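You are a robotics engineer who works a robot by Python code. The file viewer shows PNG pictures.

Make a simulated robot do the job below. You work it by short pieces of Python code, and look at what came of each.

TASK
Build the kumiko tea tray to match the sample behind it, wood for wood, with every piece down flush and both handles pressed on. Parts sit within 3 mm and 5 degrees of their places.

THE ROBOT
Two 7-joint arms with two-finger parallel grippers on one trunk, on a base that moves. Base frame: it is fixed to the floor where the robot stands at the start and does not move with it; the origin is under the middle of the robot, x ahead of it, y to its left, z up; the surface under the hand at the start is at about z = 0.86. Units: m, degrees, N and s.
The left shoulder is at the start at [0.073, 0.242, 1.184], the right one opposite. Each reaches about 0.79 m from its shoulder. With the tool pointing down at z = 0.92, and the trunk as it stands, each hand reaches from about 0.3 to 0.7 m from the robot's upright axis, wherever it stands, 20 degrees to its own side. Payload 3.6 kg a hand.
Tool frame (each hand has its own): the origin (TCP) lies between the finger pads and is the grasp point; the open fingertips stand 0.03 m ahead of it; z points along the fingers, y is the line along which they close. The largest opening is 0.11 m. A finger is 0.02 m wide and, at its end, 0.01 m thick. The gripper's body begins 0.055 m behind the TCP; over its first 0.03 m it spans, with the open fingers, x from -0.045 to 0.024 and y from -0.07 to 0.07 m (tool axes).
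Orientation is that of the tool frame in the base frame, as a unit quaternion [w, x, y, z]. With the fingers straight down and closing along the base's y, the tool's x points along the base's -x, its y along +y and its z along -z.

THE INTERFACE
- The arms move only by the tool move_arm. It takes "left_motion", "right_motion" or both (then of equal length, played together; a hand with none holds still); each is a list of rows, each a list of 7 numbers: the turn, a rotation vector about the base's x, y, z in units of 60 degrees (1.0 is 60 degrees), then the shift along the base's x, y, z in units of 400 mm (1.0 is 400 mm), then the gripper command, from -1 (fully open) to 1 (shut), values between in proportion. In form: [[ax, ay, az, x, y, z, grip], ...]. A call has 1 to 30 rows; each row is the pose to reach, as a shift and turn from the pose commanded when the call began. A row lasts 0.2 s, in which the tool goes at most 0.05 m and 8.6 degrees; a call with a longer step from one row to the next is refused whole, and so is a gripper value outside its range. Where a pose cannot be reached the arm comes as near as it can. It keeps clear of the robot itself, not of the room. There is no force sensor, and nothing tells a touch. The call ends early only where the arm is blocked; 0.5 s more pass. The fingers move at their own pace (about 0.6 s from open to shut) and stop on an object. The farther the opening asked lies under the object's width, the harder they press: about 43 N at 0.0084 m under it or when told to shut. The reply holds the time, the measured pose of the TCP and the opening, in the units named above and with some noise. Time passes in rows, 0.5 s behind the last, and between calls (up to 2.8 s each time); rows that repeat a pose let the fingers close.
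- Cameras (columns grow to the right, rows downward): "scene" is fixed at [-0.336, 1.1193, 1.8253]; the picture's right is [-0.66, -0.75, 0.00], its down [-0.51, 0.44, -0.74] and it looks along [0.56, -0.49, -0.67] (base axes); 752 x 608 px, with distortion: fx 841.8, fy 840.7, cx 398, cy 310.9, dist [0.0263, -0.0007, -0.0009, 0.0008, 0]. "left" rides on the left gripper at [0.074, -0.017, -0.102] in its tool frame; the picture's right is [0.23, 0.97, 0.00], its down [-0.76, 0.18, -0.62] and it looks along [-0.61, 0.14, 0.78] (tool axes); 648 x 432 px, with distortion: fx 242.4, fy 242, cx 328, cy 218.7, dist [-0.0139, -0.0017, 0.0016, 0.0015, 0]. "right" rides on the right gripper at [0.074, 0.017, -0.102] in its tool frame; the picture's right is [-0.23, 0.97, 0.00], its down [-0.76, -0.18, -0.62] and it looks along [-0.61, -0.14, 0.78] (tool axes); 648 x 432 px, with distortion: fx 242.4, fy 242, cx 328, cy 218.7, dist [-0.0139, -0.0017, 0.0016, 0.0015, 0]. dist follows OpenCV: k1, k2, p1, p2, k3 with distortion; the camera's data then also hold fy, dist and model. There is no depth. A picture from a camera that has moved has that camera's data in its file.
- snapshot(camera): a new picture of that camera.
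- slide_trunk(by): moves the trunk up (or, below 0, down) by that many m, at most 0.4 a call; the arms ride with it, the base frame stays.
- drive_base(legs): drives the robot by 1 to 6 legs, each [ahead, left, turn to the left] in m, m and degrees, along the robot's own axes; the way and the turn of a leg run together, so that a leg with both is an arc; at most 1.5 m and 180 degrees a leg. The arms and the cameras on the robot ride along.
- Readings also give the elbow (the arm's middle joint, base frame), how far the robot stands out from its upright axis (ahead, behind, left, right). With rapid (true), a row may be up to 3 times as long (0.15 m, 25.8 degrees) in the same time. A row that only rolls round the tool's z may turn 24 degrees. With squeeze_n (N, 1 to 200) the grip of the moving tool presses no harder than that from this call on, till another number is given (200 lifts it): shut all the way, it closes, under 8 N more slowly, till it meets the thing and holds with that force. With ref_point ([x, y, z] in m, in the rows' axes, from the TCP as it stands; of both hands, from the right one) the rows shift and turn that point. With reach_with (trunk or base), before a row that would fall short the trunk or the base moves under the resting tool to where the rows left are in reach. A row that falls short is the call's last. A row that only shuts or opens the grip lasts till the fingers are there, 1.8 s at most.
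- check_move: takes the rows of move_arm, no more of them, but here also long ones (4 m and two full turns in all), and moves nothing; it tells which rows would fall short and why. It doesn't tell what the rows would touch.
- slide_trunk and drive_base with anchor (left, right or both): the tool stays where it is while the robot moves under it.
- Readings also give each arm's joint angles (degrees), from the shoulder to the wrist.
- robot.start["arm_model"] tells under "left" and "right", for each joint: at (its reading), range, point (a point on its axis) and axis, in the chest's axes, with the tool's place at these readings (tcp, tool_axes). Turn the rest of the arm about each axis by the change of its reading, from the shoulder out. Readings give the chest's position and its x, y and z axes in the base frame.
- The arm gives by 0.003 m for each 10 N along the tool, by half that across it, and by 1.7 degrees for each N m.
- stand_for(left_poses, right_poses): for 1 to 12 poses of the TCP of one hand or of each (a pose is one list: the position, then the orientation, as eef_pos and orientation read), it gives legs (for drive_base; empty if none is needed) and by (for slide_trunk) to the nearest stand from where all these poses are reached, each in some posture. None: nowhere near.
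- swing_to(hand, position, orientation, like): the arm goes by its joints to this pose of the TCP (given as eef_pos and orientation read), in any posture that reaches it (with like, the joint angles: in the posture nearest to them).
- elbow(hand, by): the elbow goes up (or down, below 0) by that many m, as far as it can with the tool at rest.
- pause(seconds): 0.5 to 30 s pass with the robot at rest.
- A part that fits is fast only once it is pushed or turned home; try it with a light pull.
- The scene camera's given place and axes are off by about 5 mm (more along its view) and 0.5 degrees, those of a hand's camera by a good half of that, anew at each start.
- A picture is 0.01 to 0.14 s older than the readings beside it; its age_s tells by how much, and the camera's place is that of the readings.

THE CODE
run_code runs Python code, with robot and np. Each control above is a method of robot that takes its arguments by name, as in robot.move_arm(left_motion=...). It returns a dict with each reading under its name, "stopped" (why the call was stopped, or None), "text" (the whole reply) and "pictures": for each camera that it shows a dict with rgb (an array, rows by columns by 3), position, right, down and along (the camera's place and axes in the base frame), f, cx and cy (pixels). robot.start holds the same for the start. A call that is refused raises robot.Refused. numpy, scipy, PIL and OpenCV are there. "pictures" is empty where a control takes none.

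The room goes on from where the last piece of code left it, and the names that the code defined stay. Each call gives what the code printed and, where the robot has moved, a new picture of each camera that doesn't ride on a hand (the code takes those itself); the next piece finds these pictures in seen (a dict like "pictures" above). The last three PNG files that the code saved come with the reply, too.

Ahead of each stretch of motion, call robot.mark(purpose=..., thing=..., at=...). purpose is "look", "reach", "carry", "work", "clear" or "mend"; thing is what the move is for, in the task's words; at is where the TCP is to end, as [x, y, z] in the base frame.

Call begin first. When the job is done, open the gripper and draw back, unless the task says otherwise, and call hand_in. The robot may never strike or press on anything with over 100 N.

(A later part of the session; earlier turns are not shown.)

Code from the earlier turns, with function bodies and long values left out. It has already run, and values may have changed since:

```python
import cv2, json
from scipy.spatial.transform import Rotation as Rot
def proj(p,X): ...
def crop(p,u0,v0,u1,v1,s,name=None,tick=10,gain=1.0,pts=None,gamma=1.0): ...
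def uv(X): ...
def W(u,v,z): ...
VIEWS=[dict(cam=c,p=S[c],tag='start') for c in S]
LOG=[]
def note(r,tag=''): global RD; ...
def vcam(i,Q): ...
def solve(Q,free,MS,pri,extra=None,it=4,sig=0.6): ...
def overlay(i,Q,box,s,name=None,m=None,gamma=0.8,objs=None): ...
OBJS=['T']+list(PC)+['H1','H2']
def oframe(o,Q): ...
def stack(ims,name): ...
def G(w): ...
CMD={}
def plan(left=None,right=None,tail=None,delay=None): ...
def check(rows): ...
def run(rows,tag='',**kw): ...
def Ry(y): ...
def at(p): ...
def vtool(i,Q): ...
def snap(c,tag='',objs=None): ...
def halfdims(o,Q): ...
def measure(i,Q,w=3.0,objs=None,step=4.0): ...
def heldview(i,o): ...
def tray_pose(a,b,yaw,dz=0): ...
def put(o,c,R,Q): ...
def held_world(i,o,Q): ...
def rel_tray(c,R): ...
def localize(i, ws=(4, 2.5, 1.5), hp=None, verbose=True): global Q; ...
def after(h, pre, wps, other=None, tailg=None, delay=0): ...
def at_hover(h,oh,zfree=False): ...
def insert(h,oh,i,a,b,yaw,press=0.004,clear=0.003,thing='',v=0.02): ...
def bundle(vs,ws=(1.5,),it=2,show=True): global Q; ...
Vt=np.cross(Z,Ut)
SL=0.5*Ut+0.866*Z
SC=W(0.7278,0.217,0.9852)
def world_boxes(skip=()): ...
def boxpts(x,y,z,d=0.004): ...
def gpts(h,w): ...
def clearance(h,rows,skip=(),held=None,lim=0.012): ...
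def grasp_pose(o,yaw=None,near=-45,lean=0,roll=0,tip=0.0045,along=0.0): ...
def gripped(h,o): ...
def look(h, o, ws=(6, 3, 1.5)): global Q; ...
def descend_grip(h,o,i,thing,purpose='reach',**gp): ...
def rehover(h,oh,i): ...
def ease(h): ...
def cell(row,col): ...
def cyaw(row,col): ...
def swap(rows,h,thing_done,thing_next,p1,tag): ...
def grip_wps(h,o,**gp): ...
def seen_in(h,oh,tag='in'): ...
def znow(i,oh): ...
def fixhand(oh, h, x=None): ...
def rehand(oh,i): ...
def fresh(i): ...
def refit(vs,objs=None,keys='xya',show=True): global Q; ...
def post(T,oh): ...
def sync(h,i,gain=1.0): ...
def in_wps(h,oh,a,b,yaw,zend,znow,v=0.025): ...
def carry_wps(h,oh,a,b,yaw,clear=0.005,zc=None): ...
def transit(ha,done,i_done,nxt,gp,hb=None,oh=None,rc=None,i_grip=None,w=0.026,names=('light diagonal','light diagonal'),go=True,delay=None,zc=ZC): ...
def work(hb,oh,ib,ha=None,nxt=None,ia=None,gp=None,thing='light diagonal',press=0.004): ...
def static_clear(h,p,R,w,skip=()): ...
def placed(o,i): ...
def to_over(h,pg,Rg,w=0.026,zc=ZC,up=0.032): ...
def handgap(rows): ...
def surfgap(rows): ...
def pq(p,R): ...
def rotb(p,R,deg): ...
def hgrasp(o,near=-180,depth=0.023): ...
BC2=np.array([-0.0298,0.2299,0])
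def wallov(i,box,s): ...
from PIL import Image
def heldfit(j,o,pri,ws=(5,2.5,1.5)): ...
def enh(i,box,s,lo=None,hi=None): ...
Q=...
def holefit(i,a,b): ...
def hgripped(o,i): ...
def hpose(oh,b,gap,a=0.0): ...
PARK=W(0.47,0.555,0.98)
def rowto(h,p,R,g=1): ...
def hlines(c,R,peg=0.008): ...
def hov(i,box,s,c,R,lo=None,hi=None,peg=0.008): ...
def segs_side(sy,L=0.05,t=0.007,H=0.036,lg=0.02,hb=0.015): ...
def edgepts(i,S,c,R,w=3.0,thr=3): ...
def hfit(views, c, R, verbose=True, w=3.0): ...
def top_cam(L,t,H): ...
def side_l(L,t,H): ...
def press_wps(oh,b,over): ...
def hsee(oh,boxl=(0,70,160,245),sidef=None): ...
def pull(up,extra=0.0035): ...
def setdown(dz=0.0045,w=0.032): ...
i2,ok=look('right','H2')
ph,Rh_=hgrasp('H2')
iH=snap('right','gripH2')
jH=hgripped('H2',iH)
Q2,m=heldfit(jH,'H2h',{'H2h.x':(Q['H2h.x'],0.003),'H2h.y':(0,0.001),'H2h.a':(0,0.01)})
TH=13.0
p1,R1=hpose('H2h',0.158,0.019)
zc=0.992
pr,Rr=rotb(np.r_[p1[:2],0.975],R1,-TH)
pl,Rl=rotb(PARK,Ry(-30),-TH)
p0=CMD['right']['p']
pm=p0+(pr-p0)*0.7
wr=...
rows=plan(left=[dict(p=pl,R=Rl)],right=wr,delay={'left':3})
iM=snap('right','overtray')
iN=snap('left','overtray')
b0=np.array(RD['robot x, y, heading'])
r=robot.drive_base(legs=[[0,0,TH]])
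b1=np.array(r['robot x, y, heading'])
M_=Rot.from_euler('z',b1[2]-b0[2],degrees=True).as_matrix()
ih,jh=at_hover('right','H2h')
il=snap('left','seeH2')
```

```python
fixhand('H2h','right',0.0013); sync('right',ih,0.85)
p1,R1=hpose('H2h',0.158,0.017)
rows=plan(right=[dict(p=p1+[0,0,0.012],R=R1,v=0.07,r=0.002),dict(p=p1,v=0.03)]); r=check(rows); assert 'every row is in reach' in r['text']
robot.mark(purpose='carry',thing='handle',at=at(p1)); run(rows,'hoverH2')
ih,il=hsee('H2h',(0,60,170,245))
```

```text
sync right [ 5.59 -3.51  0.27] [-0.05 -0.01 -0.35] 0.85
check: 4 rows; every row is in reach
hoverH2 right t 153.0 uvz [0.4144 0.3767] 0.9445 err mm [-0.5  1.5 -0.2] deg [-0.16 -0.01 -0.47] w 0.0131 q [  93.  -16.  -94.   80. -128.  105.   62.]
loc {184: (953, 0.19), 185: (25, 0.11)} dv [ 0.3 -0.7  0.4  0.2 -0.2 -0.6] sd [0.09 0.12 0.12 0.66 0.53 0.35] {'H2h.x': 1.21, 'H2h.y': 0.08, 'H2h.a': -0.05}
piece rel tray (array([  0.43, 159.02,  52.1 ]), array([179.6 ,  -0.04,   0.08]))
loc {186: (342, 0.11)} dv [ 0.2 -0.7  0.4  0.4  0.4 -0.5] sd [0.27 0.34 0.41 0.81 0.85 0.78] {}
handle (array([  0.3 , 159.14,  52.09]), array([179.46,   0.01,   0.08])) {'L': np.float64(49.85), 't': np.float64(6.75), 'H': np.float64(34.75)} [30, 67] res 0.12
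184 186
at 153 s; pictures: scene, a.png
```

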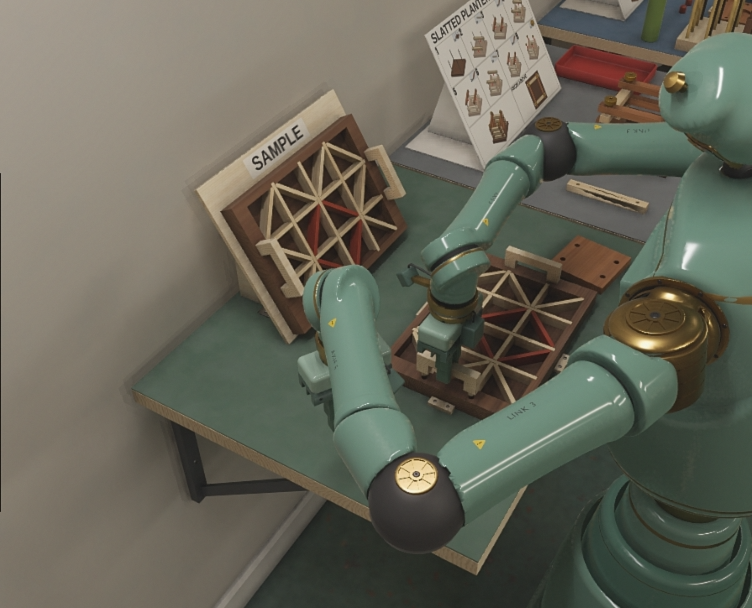

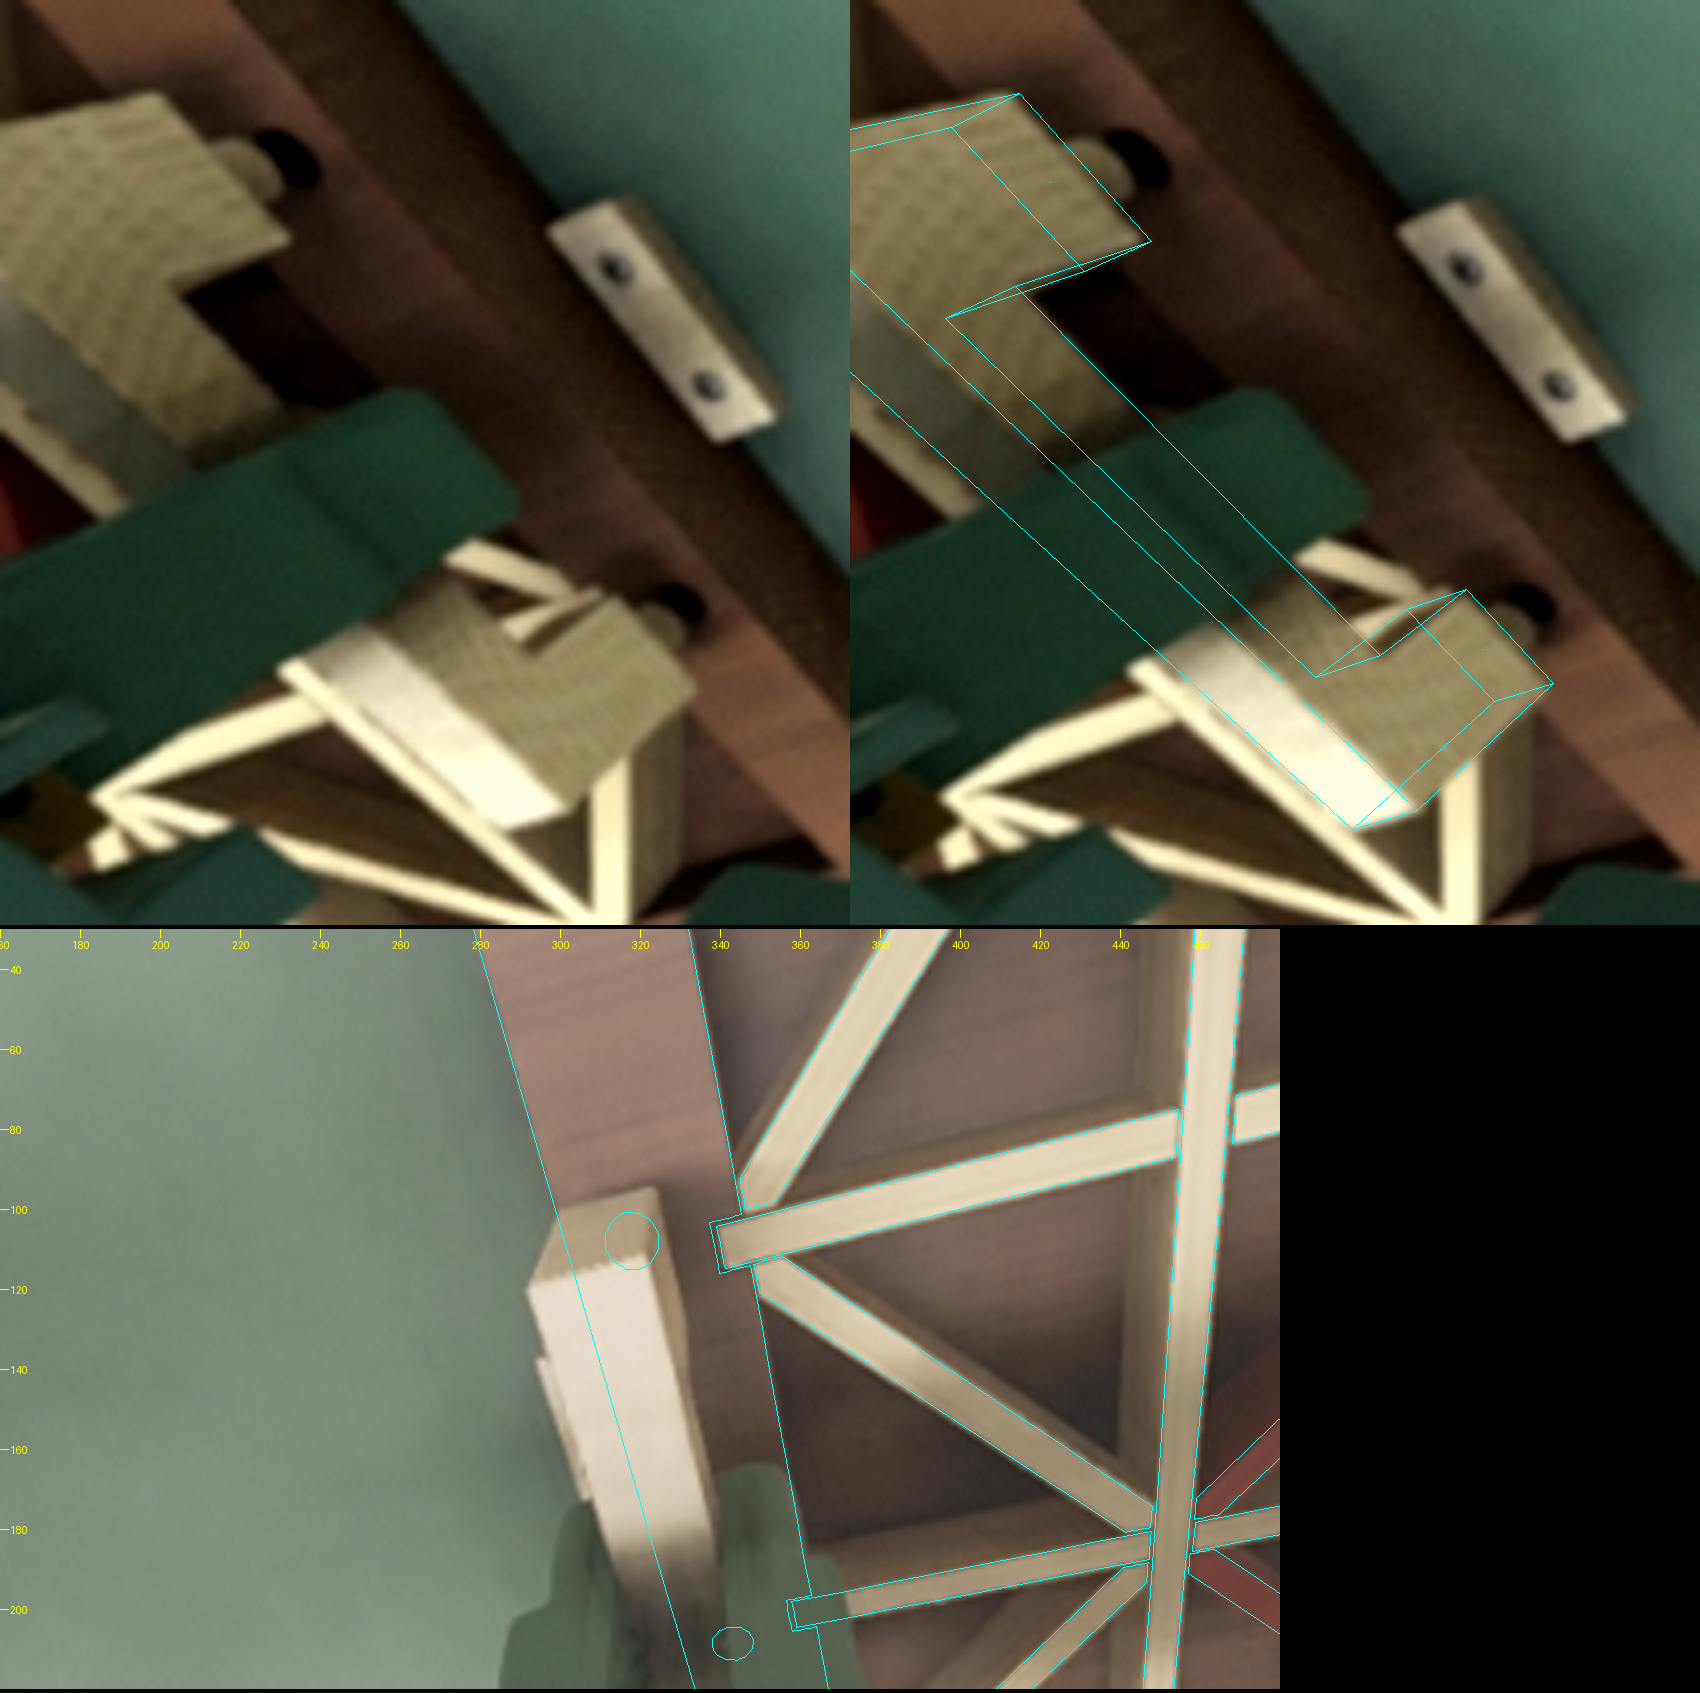

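```python
Q['H2h.x']=0.00125; Q['H2h.y']=0.; Q['H2h.a']=-0.0025
print(rel_tray(*held_world(ih,'H2h',Q)))
sync('right',ih,0.87)
wr,pb=press_wps('H2h',0.158,0.008); wr[0]['v']=0.012
rows=plan(right=wr); r=check(rows); print(np.round(rows['right'][:,3:6]*400,2)); assert 'every row is in reach' in r['text']
robot.mark(purpose='work',thing='handle',at=at(pb)); r=run(rows,'pressH2')
ih,il=hsee('H2h',(0,50,170,235))
```

```text
(array([  0.39, 159.1 ,  52.1 ]), array([179.46,  -0.04,   0.08]))
sync right [-0.02  1.15 -0.9 ] [-0.09  0.01 -0.39] 0.87
check: 7 rows; every row is in reach
[[ -0.02  -0.75  -2.01]
 [ -0.03  -1.01  -4.46]
 [ -0.03  -1.01  -7.14]
 [ -0.03  -1.01 -10.93]
 [ -0.03  -1.01 -15.39]
 [ -0.03  -1.01 -19.86]
 [ -0.03  -1.01 -24.22]]
pressH2 right t 154.7 uvz [0.4151 0.3751] 0.9276 err mm [0.8 0.2 7.9] deg [ 0.09 -0.08 -0.16] w 0.0131 q [  91.  -15.  -95.   80. -129.  103.   62.]
loc {187: (846, 0.21), 188: (25, 0.1)} dv [-0.3  0.3  0.5 -0.5  0.5 -0.6] sd [0.09 0.1  0.11 0.66 0.6  0.38] {'H2h.x': 1.2, 'H2h.y': 0.04, 'H2h.a': 0.02}
piece rel tray (array([  0.03, 157.87,  35.51]), array([-179.89,    0.14,   -0.06]))
loc {189: (293, 0.13)} dv [ 0.8 -0.4  0.4 -0.1  0.6 -0.6] sd [0.29 0.35 0.42 0.84 0.89 0.81] {}
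handle (array([  0.11, 158.49,  36.27]), array([179.14,  -0.58,  -0.06])) {'L': np.float64(49.61), 't': np.float64(6.82), 'H': np.float64(34.11)} [35, 72] res 0.25
187 189
at 155 s; pictures: scene, a.png
```

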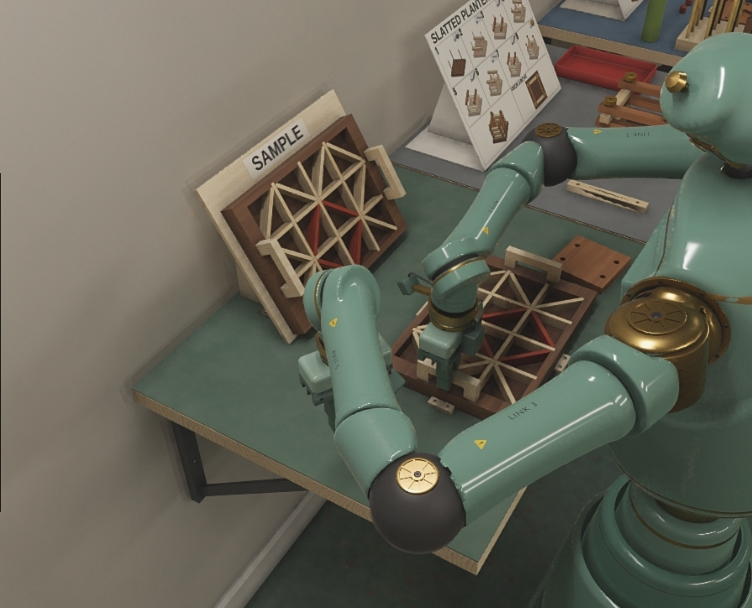

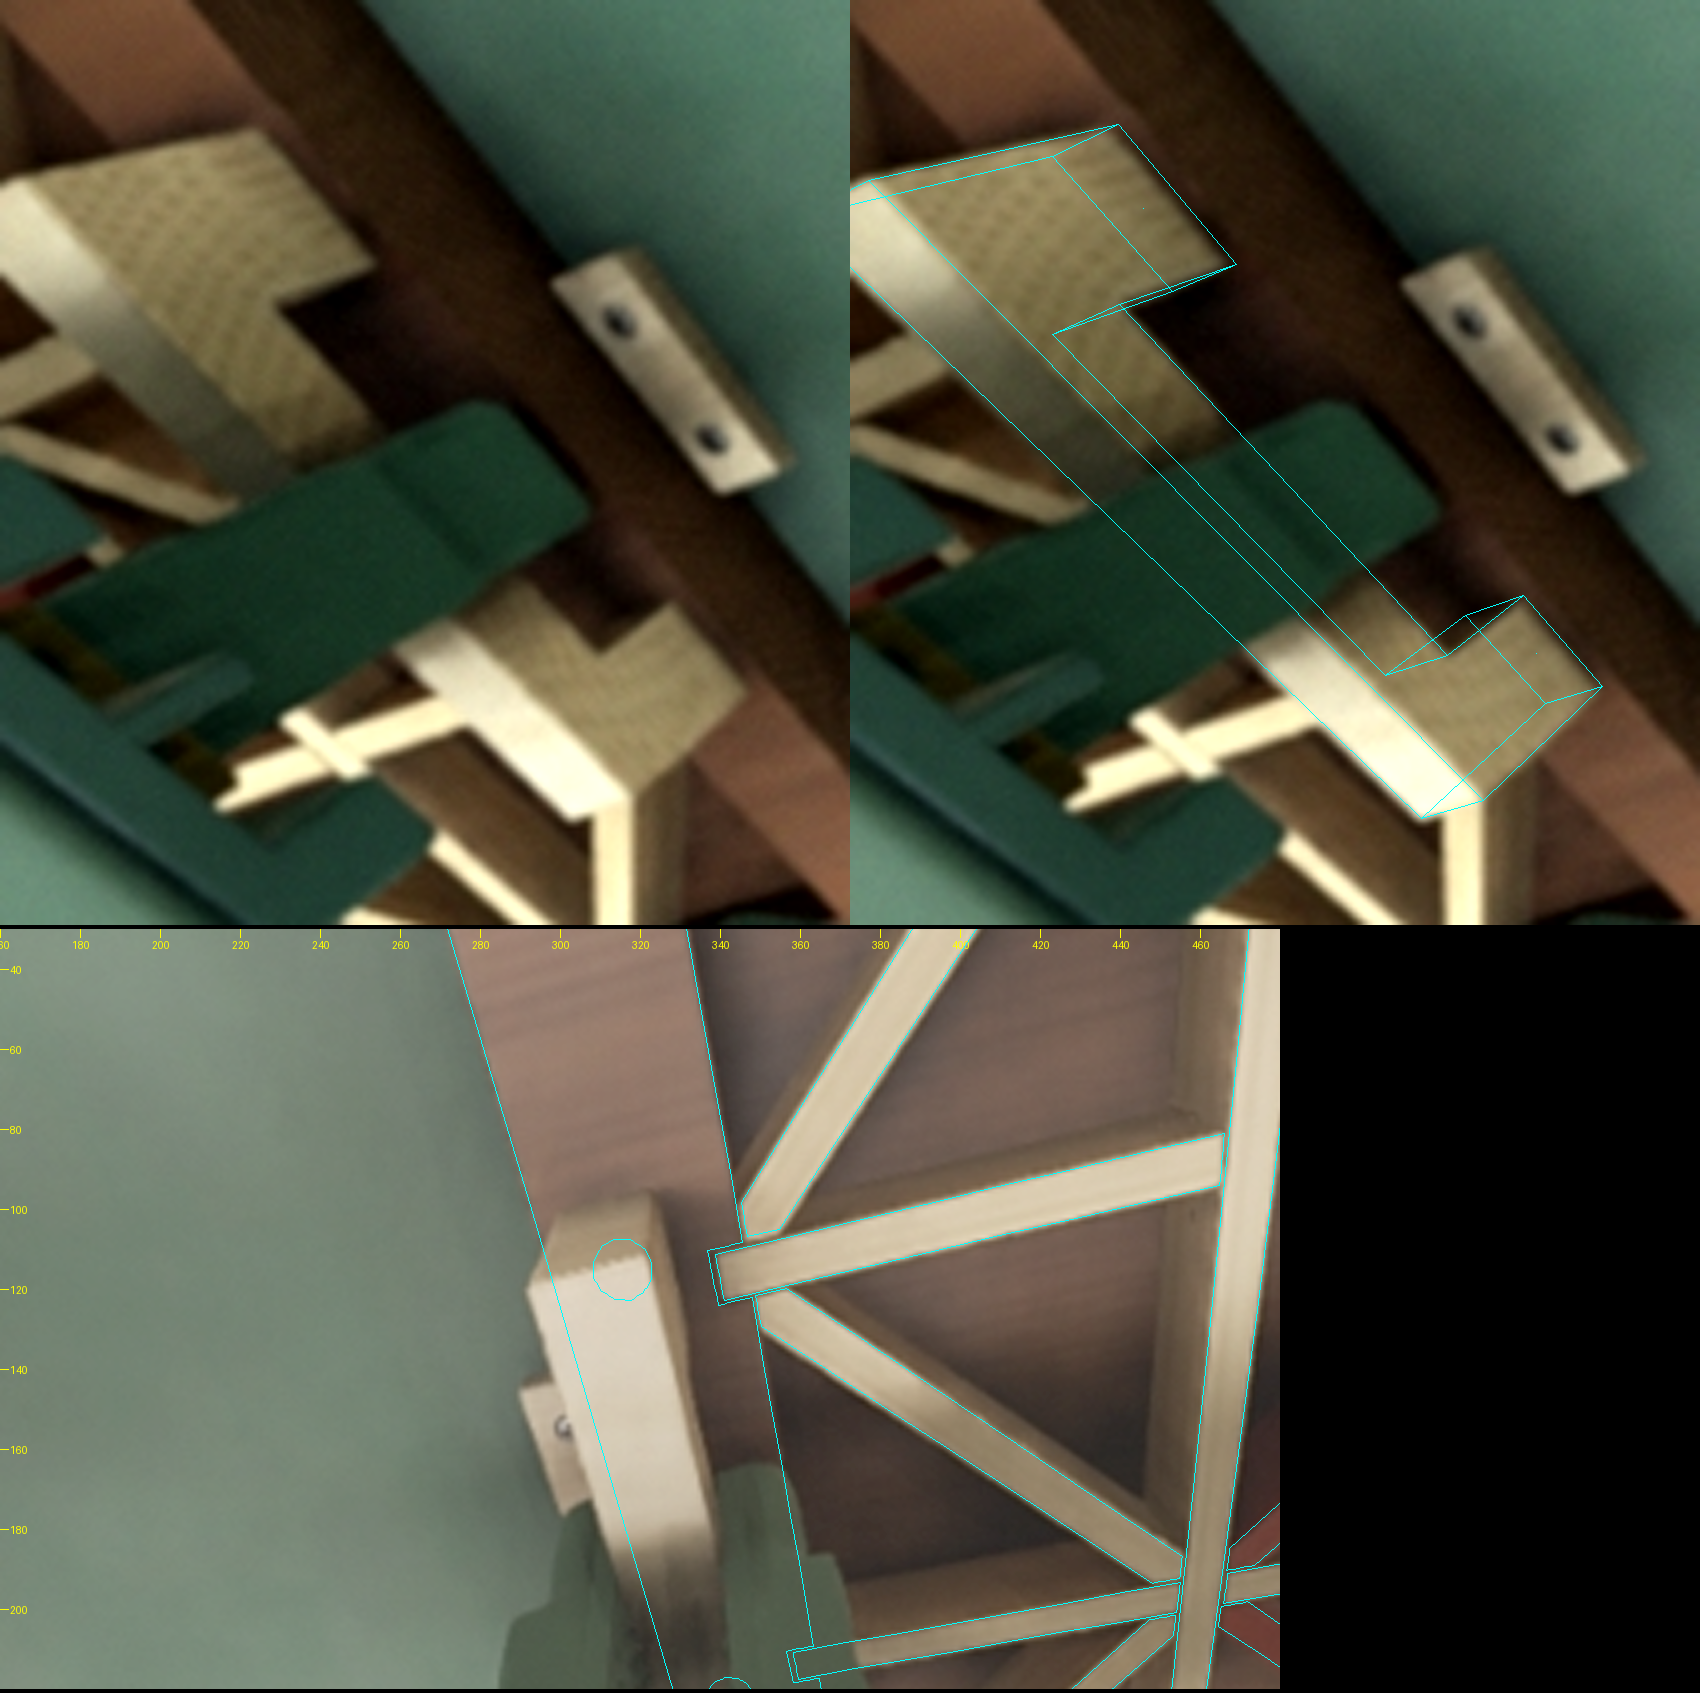

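```python
zp=vtool(ih,Q)[0][2]; up=zp-CMD['right']['p'][2]; print('overtravel',up); ihp,ilp=ih,il
r=pull(up)
ih,il=hsee('H2h',(0,50,170,235))
print('camera z by readings',VIEWS[ihp]['pp']['position'][2],VIEWS[ih]['pp']['position'][2])
```

```text
overtravel 0.0075103712824298174
pull right t 155.5 uvz [0.4145 0.3743] 0.9293 err mm [ 0.5 -0.8 -1.4] deg [ 0.43 -0.03 -0.04] w 0.0131 q [  91.  -15.  -95.   81. -129.  103.   62.]
loc {190: (850, 0.21), 191: (25, 0.1)} dv [-1.2 -1.2  1.5 -0.2  2.5  4.1] sd [0.09 0.1  0.12 0.66 0.6  0.38] {'H2h.x': 1.21, 'H2h.y': 0.05, 'H2h.a': 0.09}
piece rel tray (array([  0.14, 157.84,  35.97]), array([-179.9 ,    0.07,   -0.1 ]))
loc {192: (321, 0.15)} dv [ 2.2 -1.3  0.4 -0.5 -0.1 -0.6] sd [0.31 0.35 0.48 0.84 0.89 0.8 ] {}
handle (array([ -0.23, 158.31,  36.31]), array([179.43,  -0.36,  -0.09])) {'L': np.float64(49.97), 't': np.float64(6.81), 'H': np.float64(34.33)} [33, 71] res 0.17
190 192
camera z by readings 1.0298498898342954 1.0318768927106288
at 156 s; pictures: scene, a.png
```

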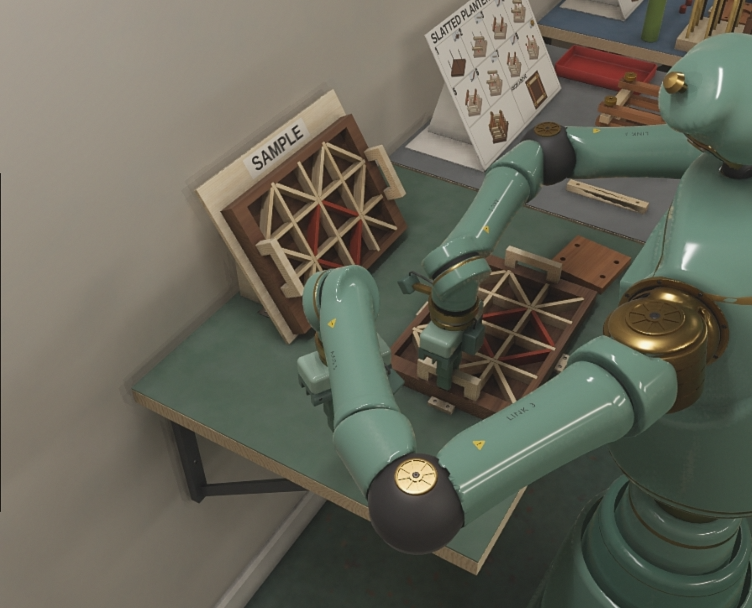

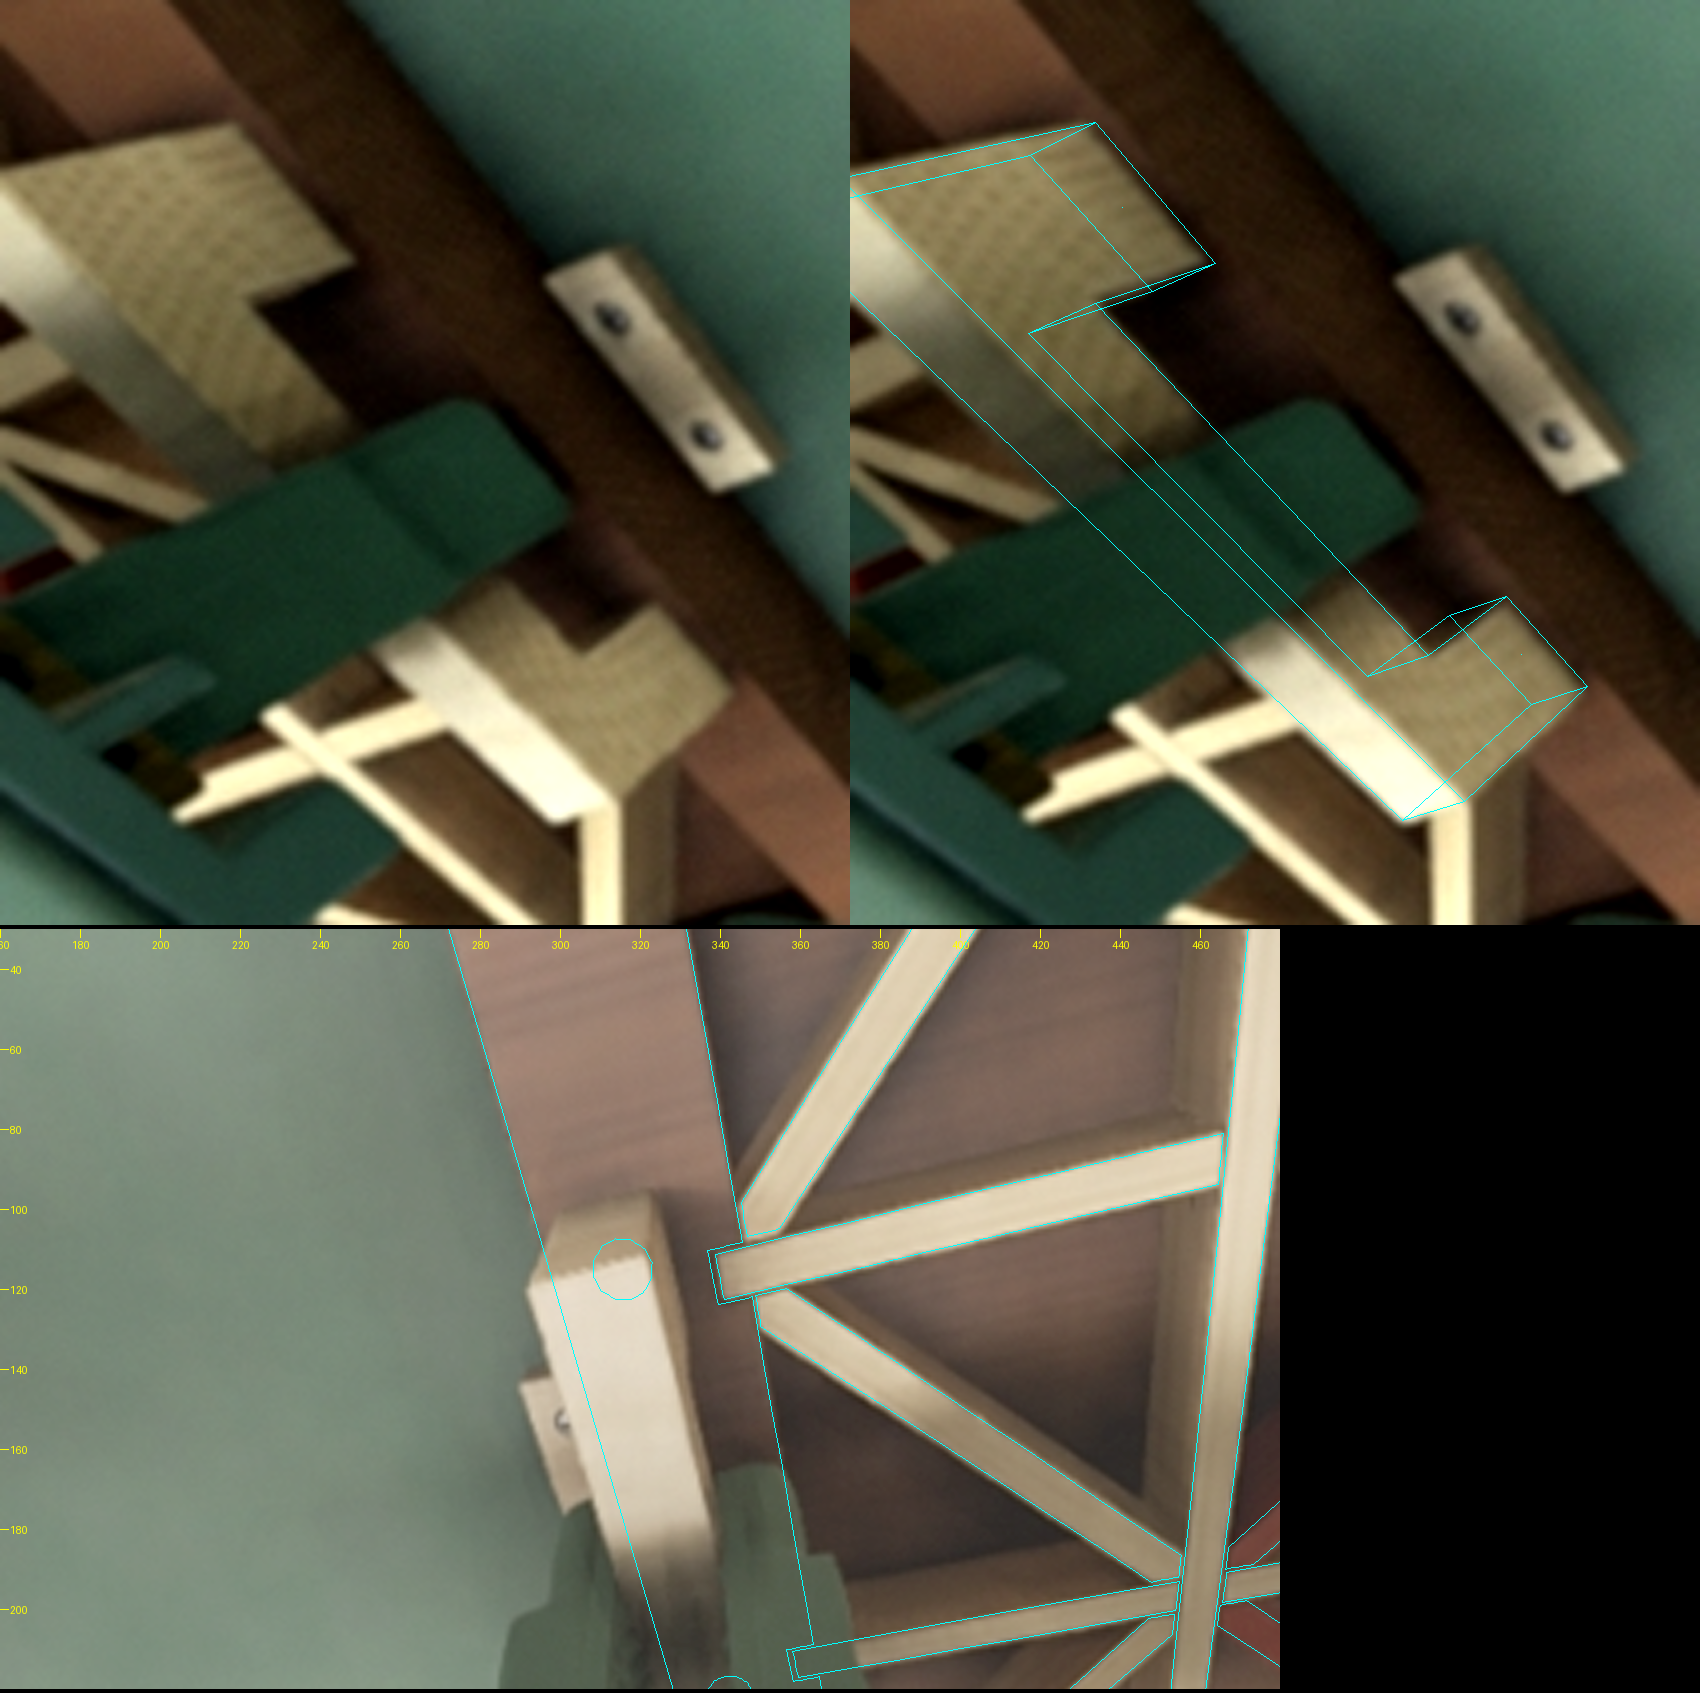

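```python
put('H2p',*tray_pose(0,0.158,0,0.036),Q); OBJS.append('H2p')
p0=CMD['right']['p']; pe=W(0.44,0.125,1.04)
wr=[dict(p=np.r_[p0[:2],0.995],v=0.16,r=0.03),dict(p=pe,g=G(0.06))]
pre=setdown(0.004); rows=after('right',pre,wr)
r=check(rows); clearance('right',rows,('H2p',),lim=0.03); print(np.round(rows['right'][:,3:]*[400,400,400,1],2)); assert 'every row is in reach' in r['text']
robot.mark(purpose='clear',thing='handle',at=at(pe)); run({'right':rows['right'][:3]},'relH2')
b=rows['right'][3:].copy(); b[:,3:6]-=rows['right'][2,3:6]; run({'right':b},'away')
iF=snap('right','final'); localize(iF,ws=(6,3,1.5)); iG=snap('left','final'); localize(iG); iS=snap('scene','final')
stack([crop(VIEWS[iF]['p'],0,0,500,270,2.6,tick=0,gamma=0.8),overlay(iF,Q,(0,0,500,270),2.6,None)],'a.png'); print(iF,iG,iS)
```

```text
check: 13 rows; every row is in reach
clear right {'rim': 10.7, 'L1p': 24.0, 'L2p': 26.7, 'Wdp': 12.7, 'floor': 28.7}
[[   0.      0.     -2.4     1.  ]
 [   0.      0.     -4.      1.  ]
 [   0.      0.     -4.      0.42]
 [   0.      0.      8.02    0.42]
 [   0.01   -0.01   34.91    0.42]
 [   5.27  -11.53   63.01    0.39]
 [  18.97  -41.49   72.48    0.33]
 [  36.46  -79.76   80.      0.24]
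 [  54.04 -118.22   87.57    0.16]
 [  71.62 -156.69   95.14    0.07]
 [  88.62 -193.88  102.46   -0.01]
 [ 100.   -218.77  107.35   -0.07]
 [ 104.55 -228.73  109.31   -0.09]]
relH2 right t 156.5 uvz [0.414  0.3731] 0.9275 err mm [ 0.4 -2.1  0.8] deg [ 0.09 -0.08 -0.16] w 0.0321 q [  91.  -15.  -95.   81. -129.  103.   62.]
away right t 159.2 uvz [0.4394 0.1212] 1.0416 err mm [ 0.6 -3.8  1.6] deg [ 0.09 -0.08  0.09] w 0.0603 q [ 105.   32.  -88.  118. -120.  112.   48.]
loc {193: (1162, 0.11)} dv [-0.2 -1.9 -0.2  0.1 -1.3 -0.3] sd [0.17 0.21 0.11 0.72 0.52 0.36] {}
loc {194: (540, 0.11)} dv [ 0.9 -0.1  0.  -0.8  0.7  0.3] sd [0.23 0.28 0.32 0.7  0.65 0.64] {}
193 194 195
at 159 s; pictures: scene, a.png
```

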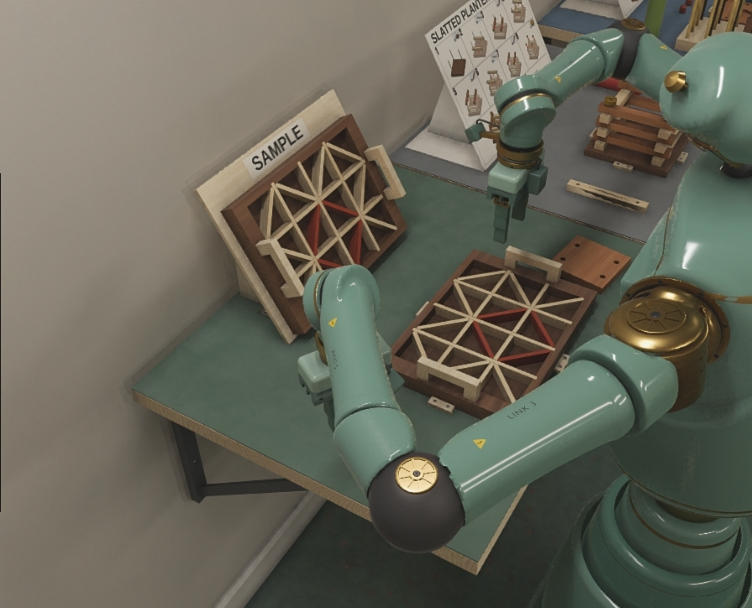

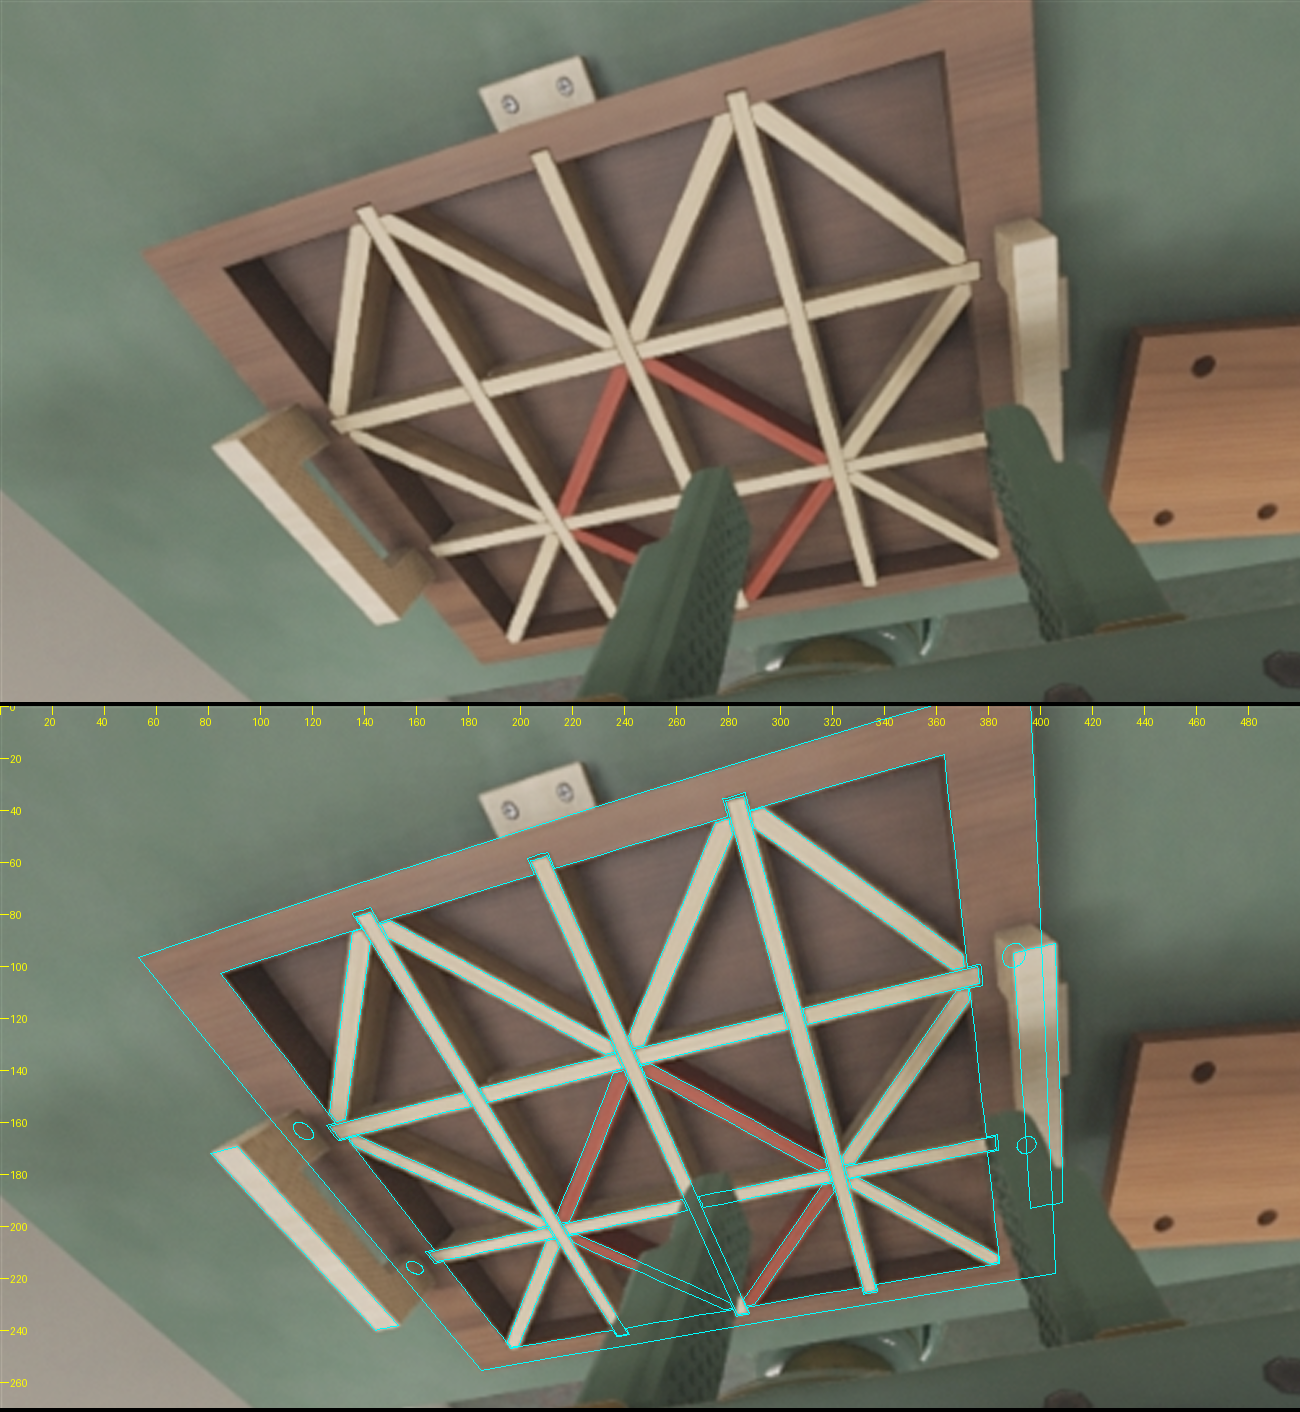

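```python
vs=[174,175,178,180,181,193,194]
objs=[o for o in OBJS if o.endswith('p')]
nom={o:rel_tray(*oframe(o,Q)) for o in objs}
pri={f'v{i}.{j}':(0,0.001 if j<3 else 0.0012) for i in vs for j in range(6)}
for o in objs: pri.update({f'{o}.{k}':(Q[f'{o}.{k}'],{'x':0.002,'y':0.002,'a':0.02,'z':0.003,'p':0.05}[k]) for k in 'xyazp'})
Qf=dict(Q)
for w in(3,1.5):
    M={i:measure(i,Qf,w) for i in vs}; Qf,sd,r0=solve(Qf,list(pri),M,pri,it=2)
for o in objs:
    a,b=rel_tray(*oframe(o,Qf)); L=halfdims(o,Q)[0]; dz=L*np.sin(Qf[o+'.p'])*1000
    print(o,'d(a,b) mm',np.round(a[:2]-nom[o][0][:2],1),'top at ends',np.round([a[2]-dz,a[2]+dz],1),'dyaw',round(float((b[0]-nom[o][1][0]+90)%180-90),2),'sd z',round(float(sd[o+'.z'])*1000,2))
def rect(i,c,ax,ay,s=2400):
    xs=np.arange(-.19,.19,1/s); ys=np.arange(.135,-.135,-1/s); X=c+xs[None,:,None]*ax+ys[:,None,None]*ay
    P=proj(vcam(i,Q),X.reshape(-1,3)).reshape(len(ys),len(xs),2).astype(np.float32)
    return cv2.remap(VIEWS[i]['p']['rgb'],P[...,0],P[...,1],cv2.INTER_CUBIC)
c,R=oframe('T',Q)
Image.fromarray((255*(np.hstack([rect(159,SC,-Vt,SL),rect(195,c,-R[:,1],R[:,0])])/255.)**0.7).astype(np.uint8)).save('a.png')
Image.fromarray((255*(np.hstack([rect(154,SC,-Vt,SL),rect(193,c,-R[:,1],R[:,0])])/255.)**0.7).astype(np.uint8)).save('b.png')
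```

```text
L1p d(a,b) mm [-0.1 -0.1] top at ends [-0.1 -0.1] dyaw -0.08 sd z 0.1
L2p d(a,b) mm [-0.2 -0.1] top at ends [-0.2 -0.2] dyaw -0.04 sd z 0.13
C1p d(a,b) mm [0.3 0. ] top at ends [-0.1 -0.1] dyaw 0.01 sd z 0.06
C2p d(a,b) mm [-0.3 -0.1] top at ends [-0.1 -0.2] dyaw -0.06 sd z 0.06
C3p d(a,b) mm [-0.   0.3] top at ends [-0.1 -0.1] dyaw -0.11 sd z 0.07
Wkp d(a,b) mm [ 0.2 -0. ] top at ends [-0.1  0.1] dyaw 0.02 sd z 0.16
Wfp d(a,b) mm [0.  0.5] top at ends [0.1 0.1] dyaw 0.46 sd z 0.11
Wbp d(a,b) mm [-0.3  0.5] top at ends [0.1 0.1] dyaw 0.19 sd z 0.1
Wgp d(a,b) mm [-0.2 -0.2] top at ends [0.1 0.4] dyaw 0.0 sd z 0.13
Rcp d(a,b) mm [0.7 0.9] top at ends [-0.1 -0. ] dyaw 0.02 sd z 0.16
Rdp d(a,b) mm [-0.  0.] top at ends [0.  0.1] dyaw -0.14 sd z 0.1
Rbp d(a,b) mm [ 0.5 -0.8] top at ends [0.  0.1] dyaw 0.18 sd z 0.09
Whp d(a,b) mm [-0.1 -0. ] top at ends [0.1 0.1] dyaw -0.33 sd z 0.1
Wdp d(a,b) mm [-0.  -0.1] top at ends [0.1 0.1] dyaw 0.27 sd z 0.1
Wep d(a,b) mm [0.1 0. ] top at ends [0.1 0.2] dyaw 0.05 sd z 0.1
Rap d(a,b) mm [-0.1 -0.1] top at ends [0.  0.1] dyaw 0.22 sd z 0.1
Wap d(a,b) mm [-0.1  0. ] top at ends [-0.2  0.2] dyaw -0.09 sd z 0.14
H1p d(a,b) mm [-0.   0.1] top at ends [35.9 35.9] dyaw -0.13 sd z 0.06
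H2p d(a,b) mm [-0.  -0.1] top at ends [35.9 35.9] dyaw 0.1 sd z 0.09
at 159 s; pictures: a.png, b.png
```

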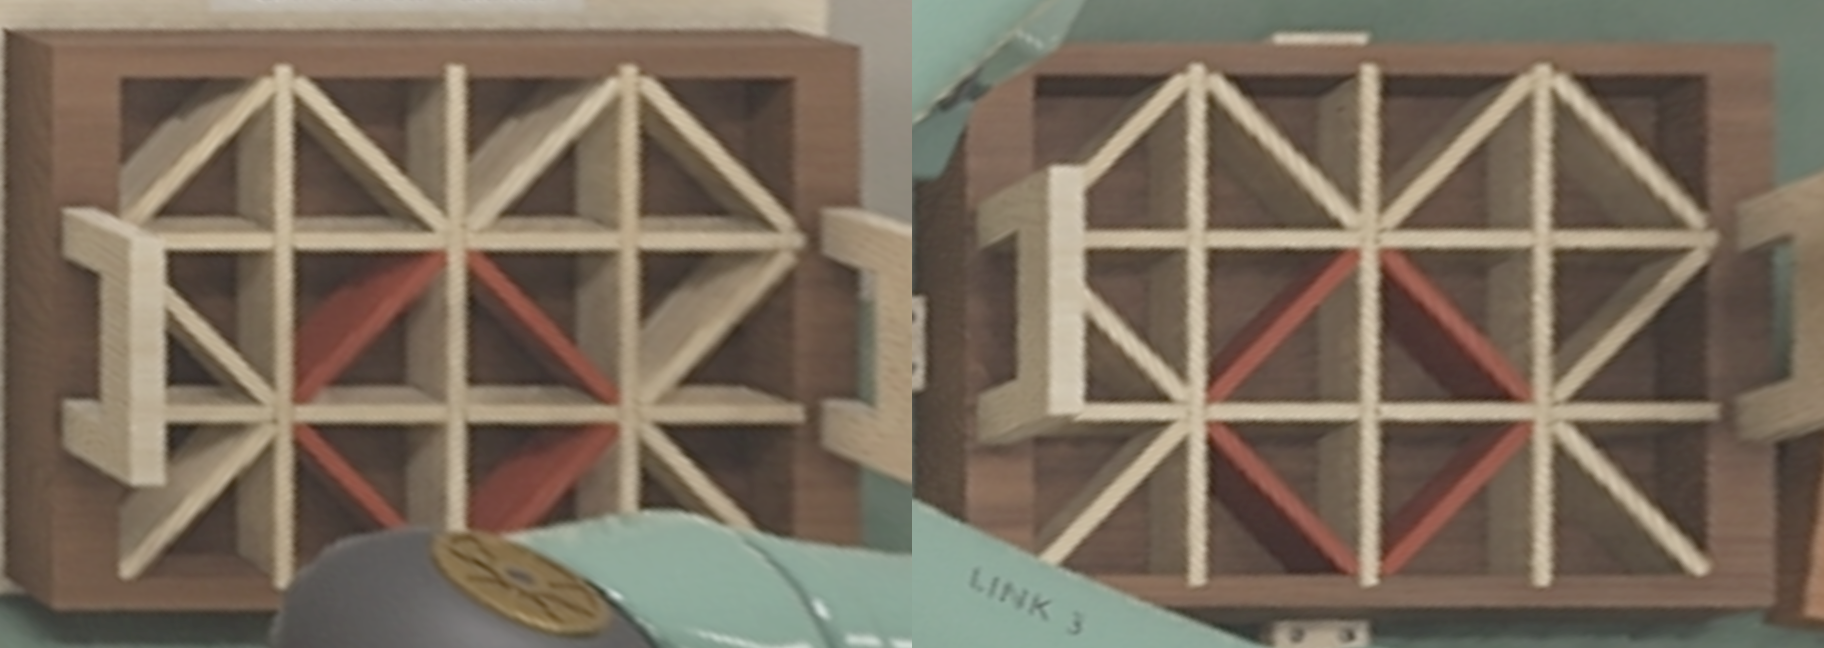

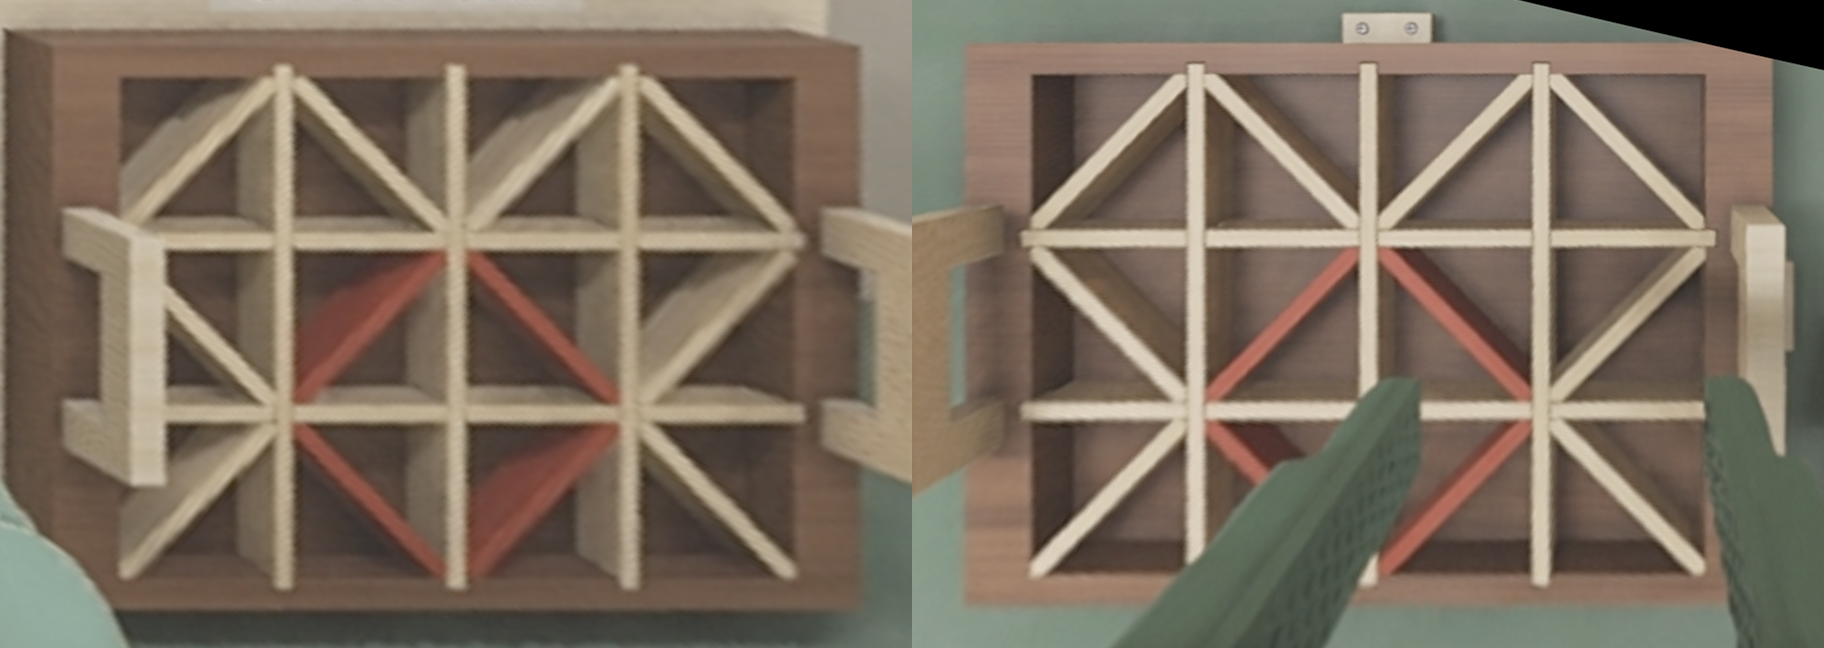

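Request:
hand_in()

```text
Handed in.
```

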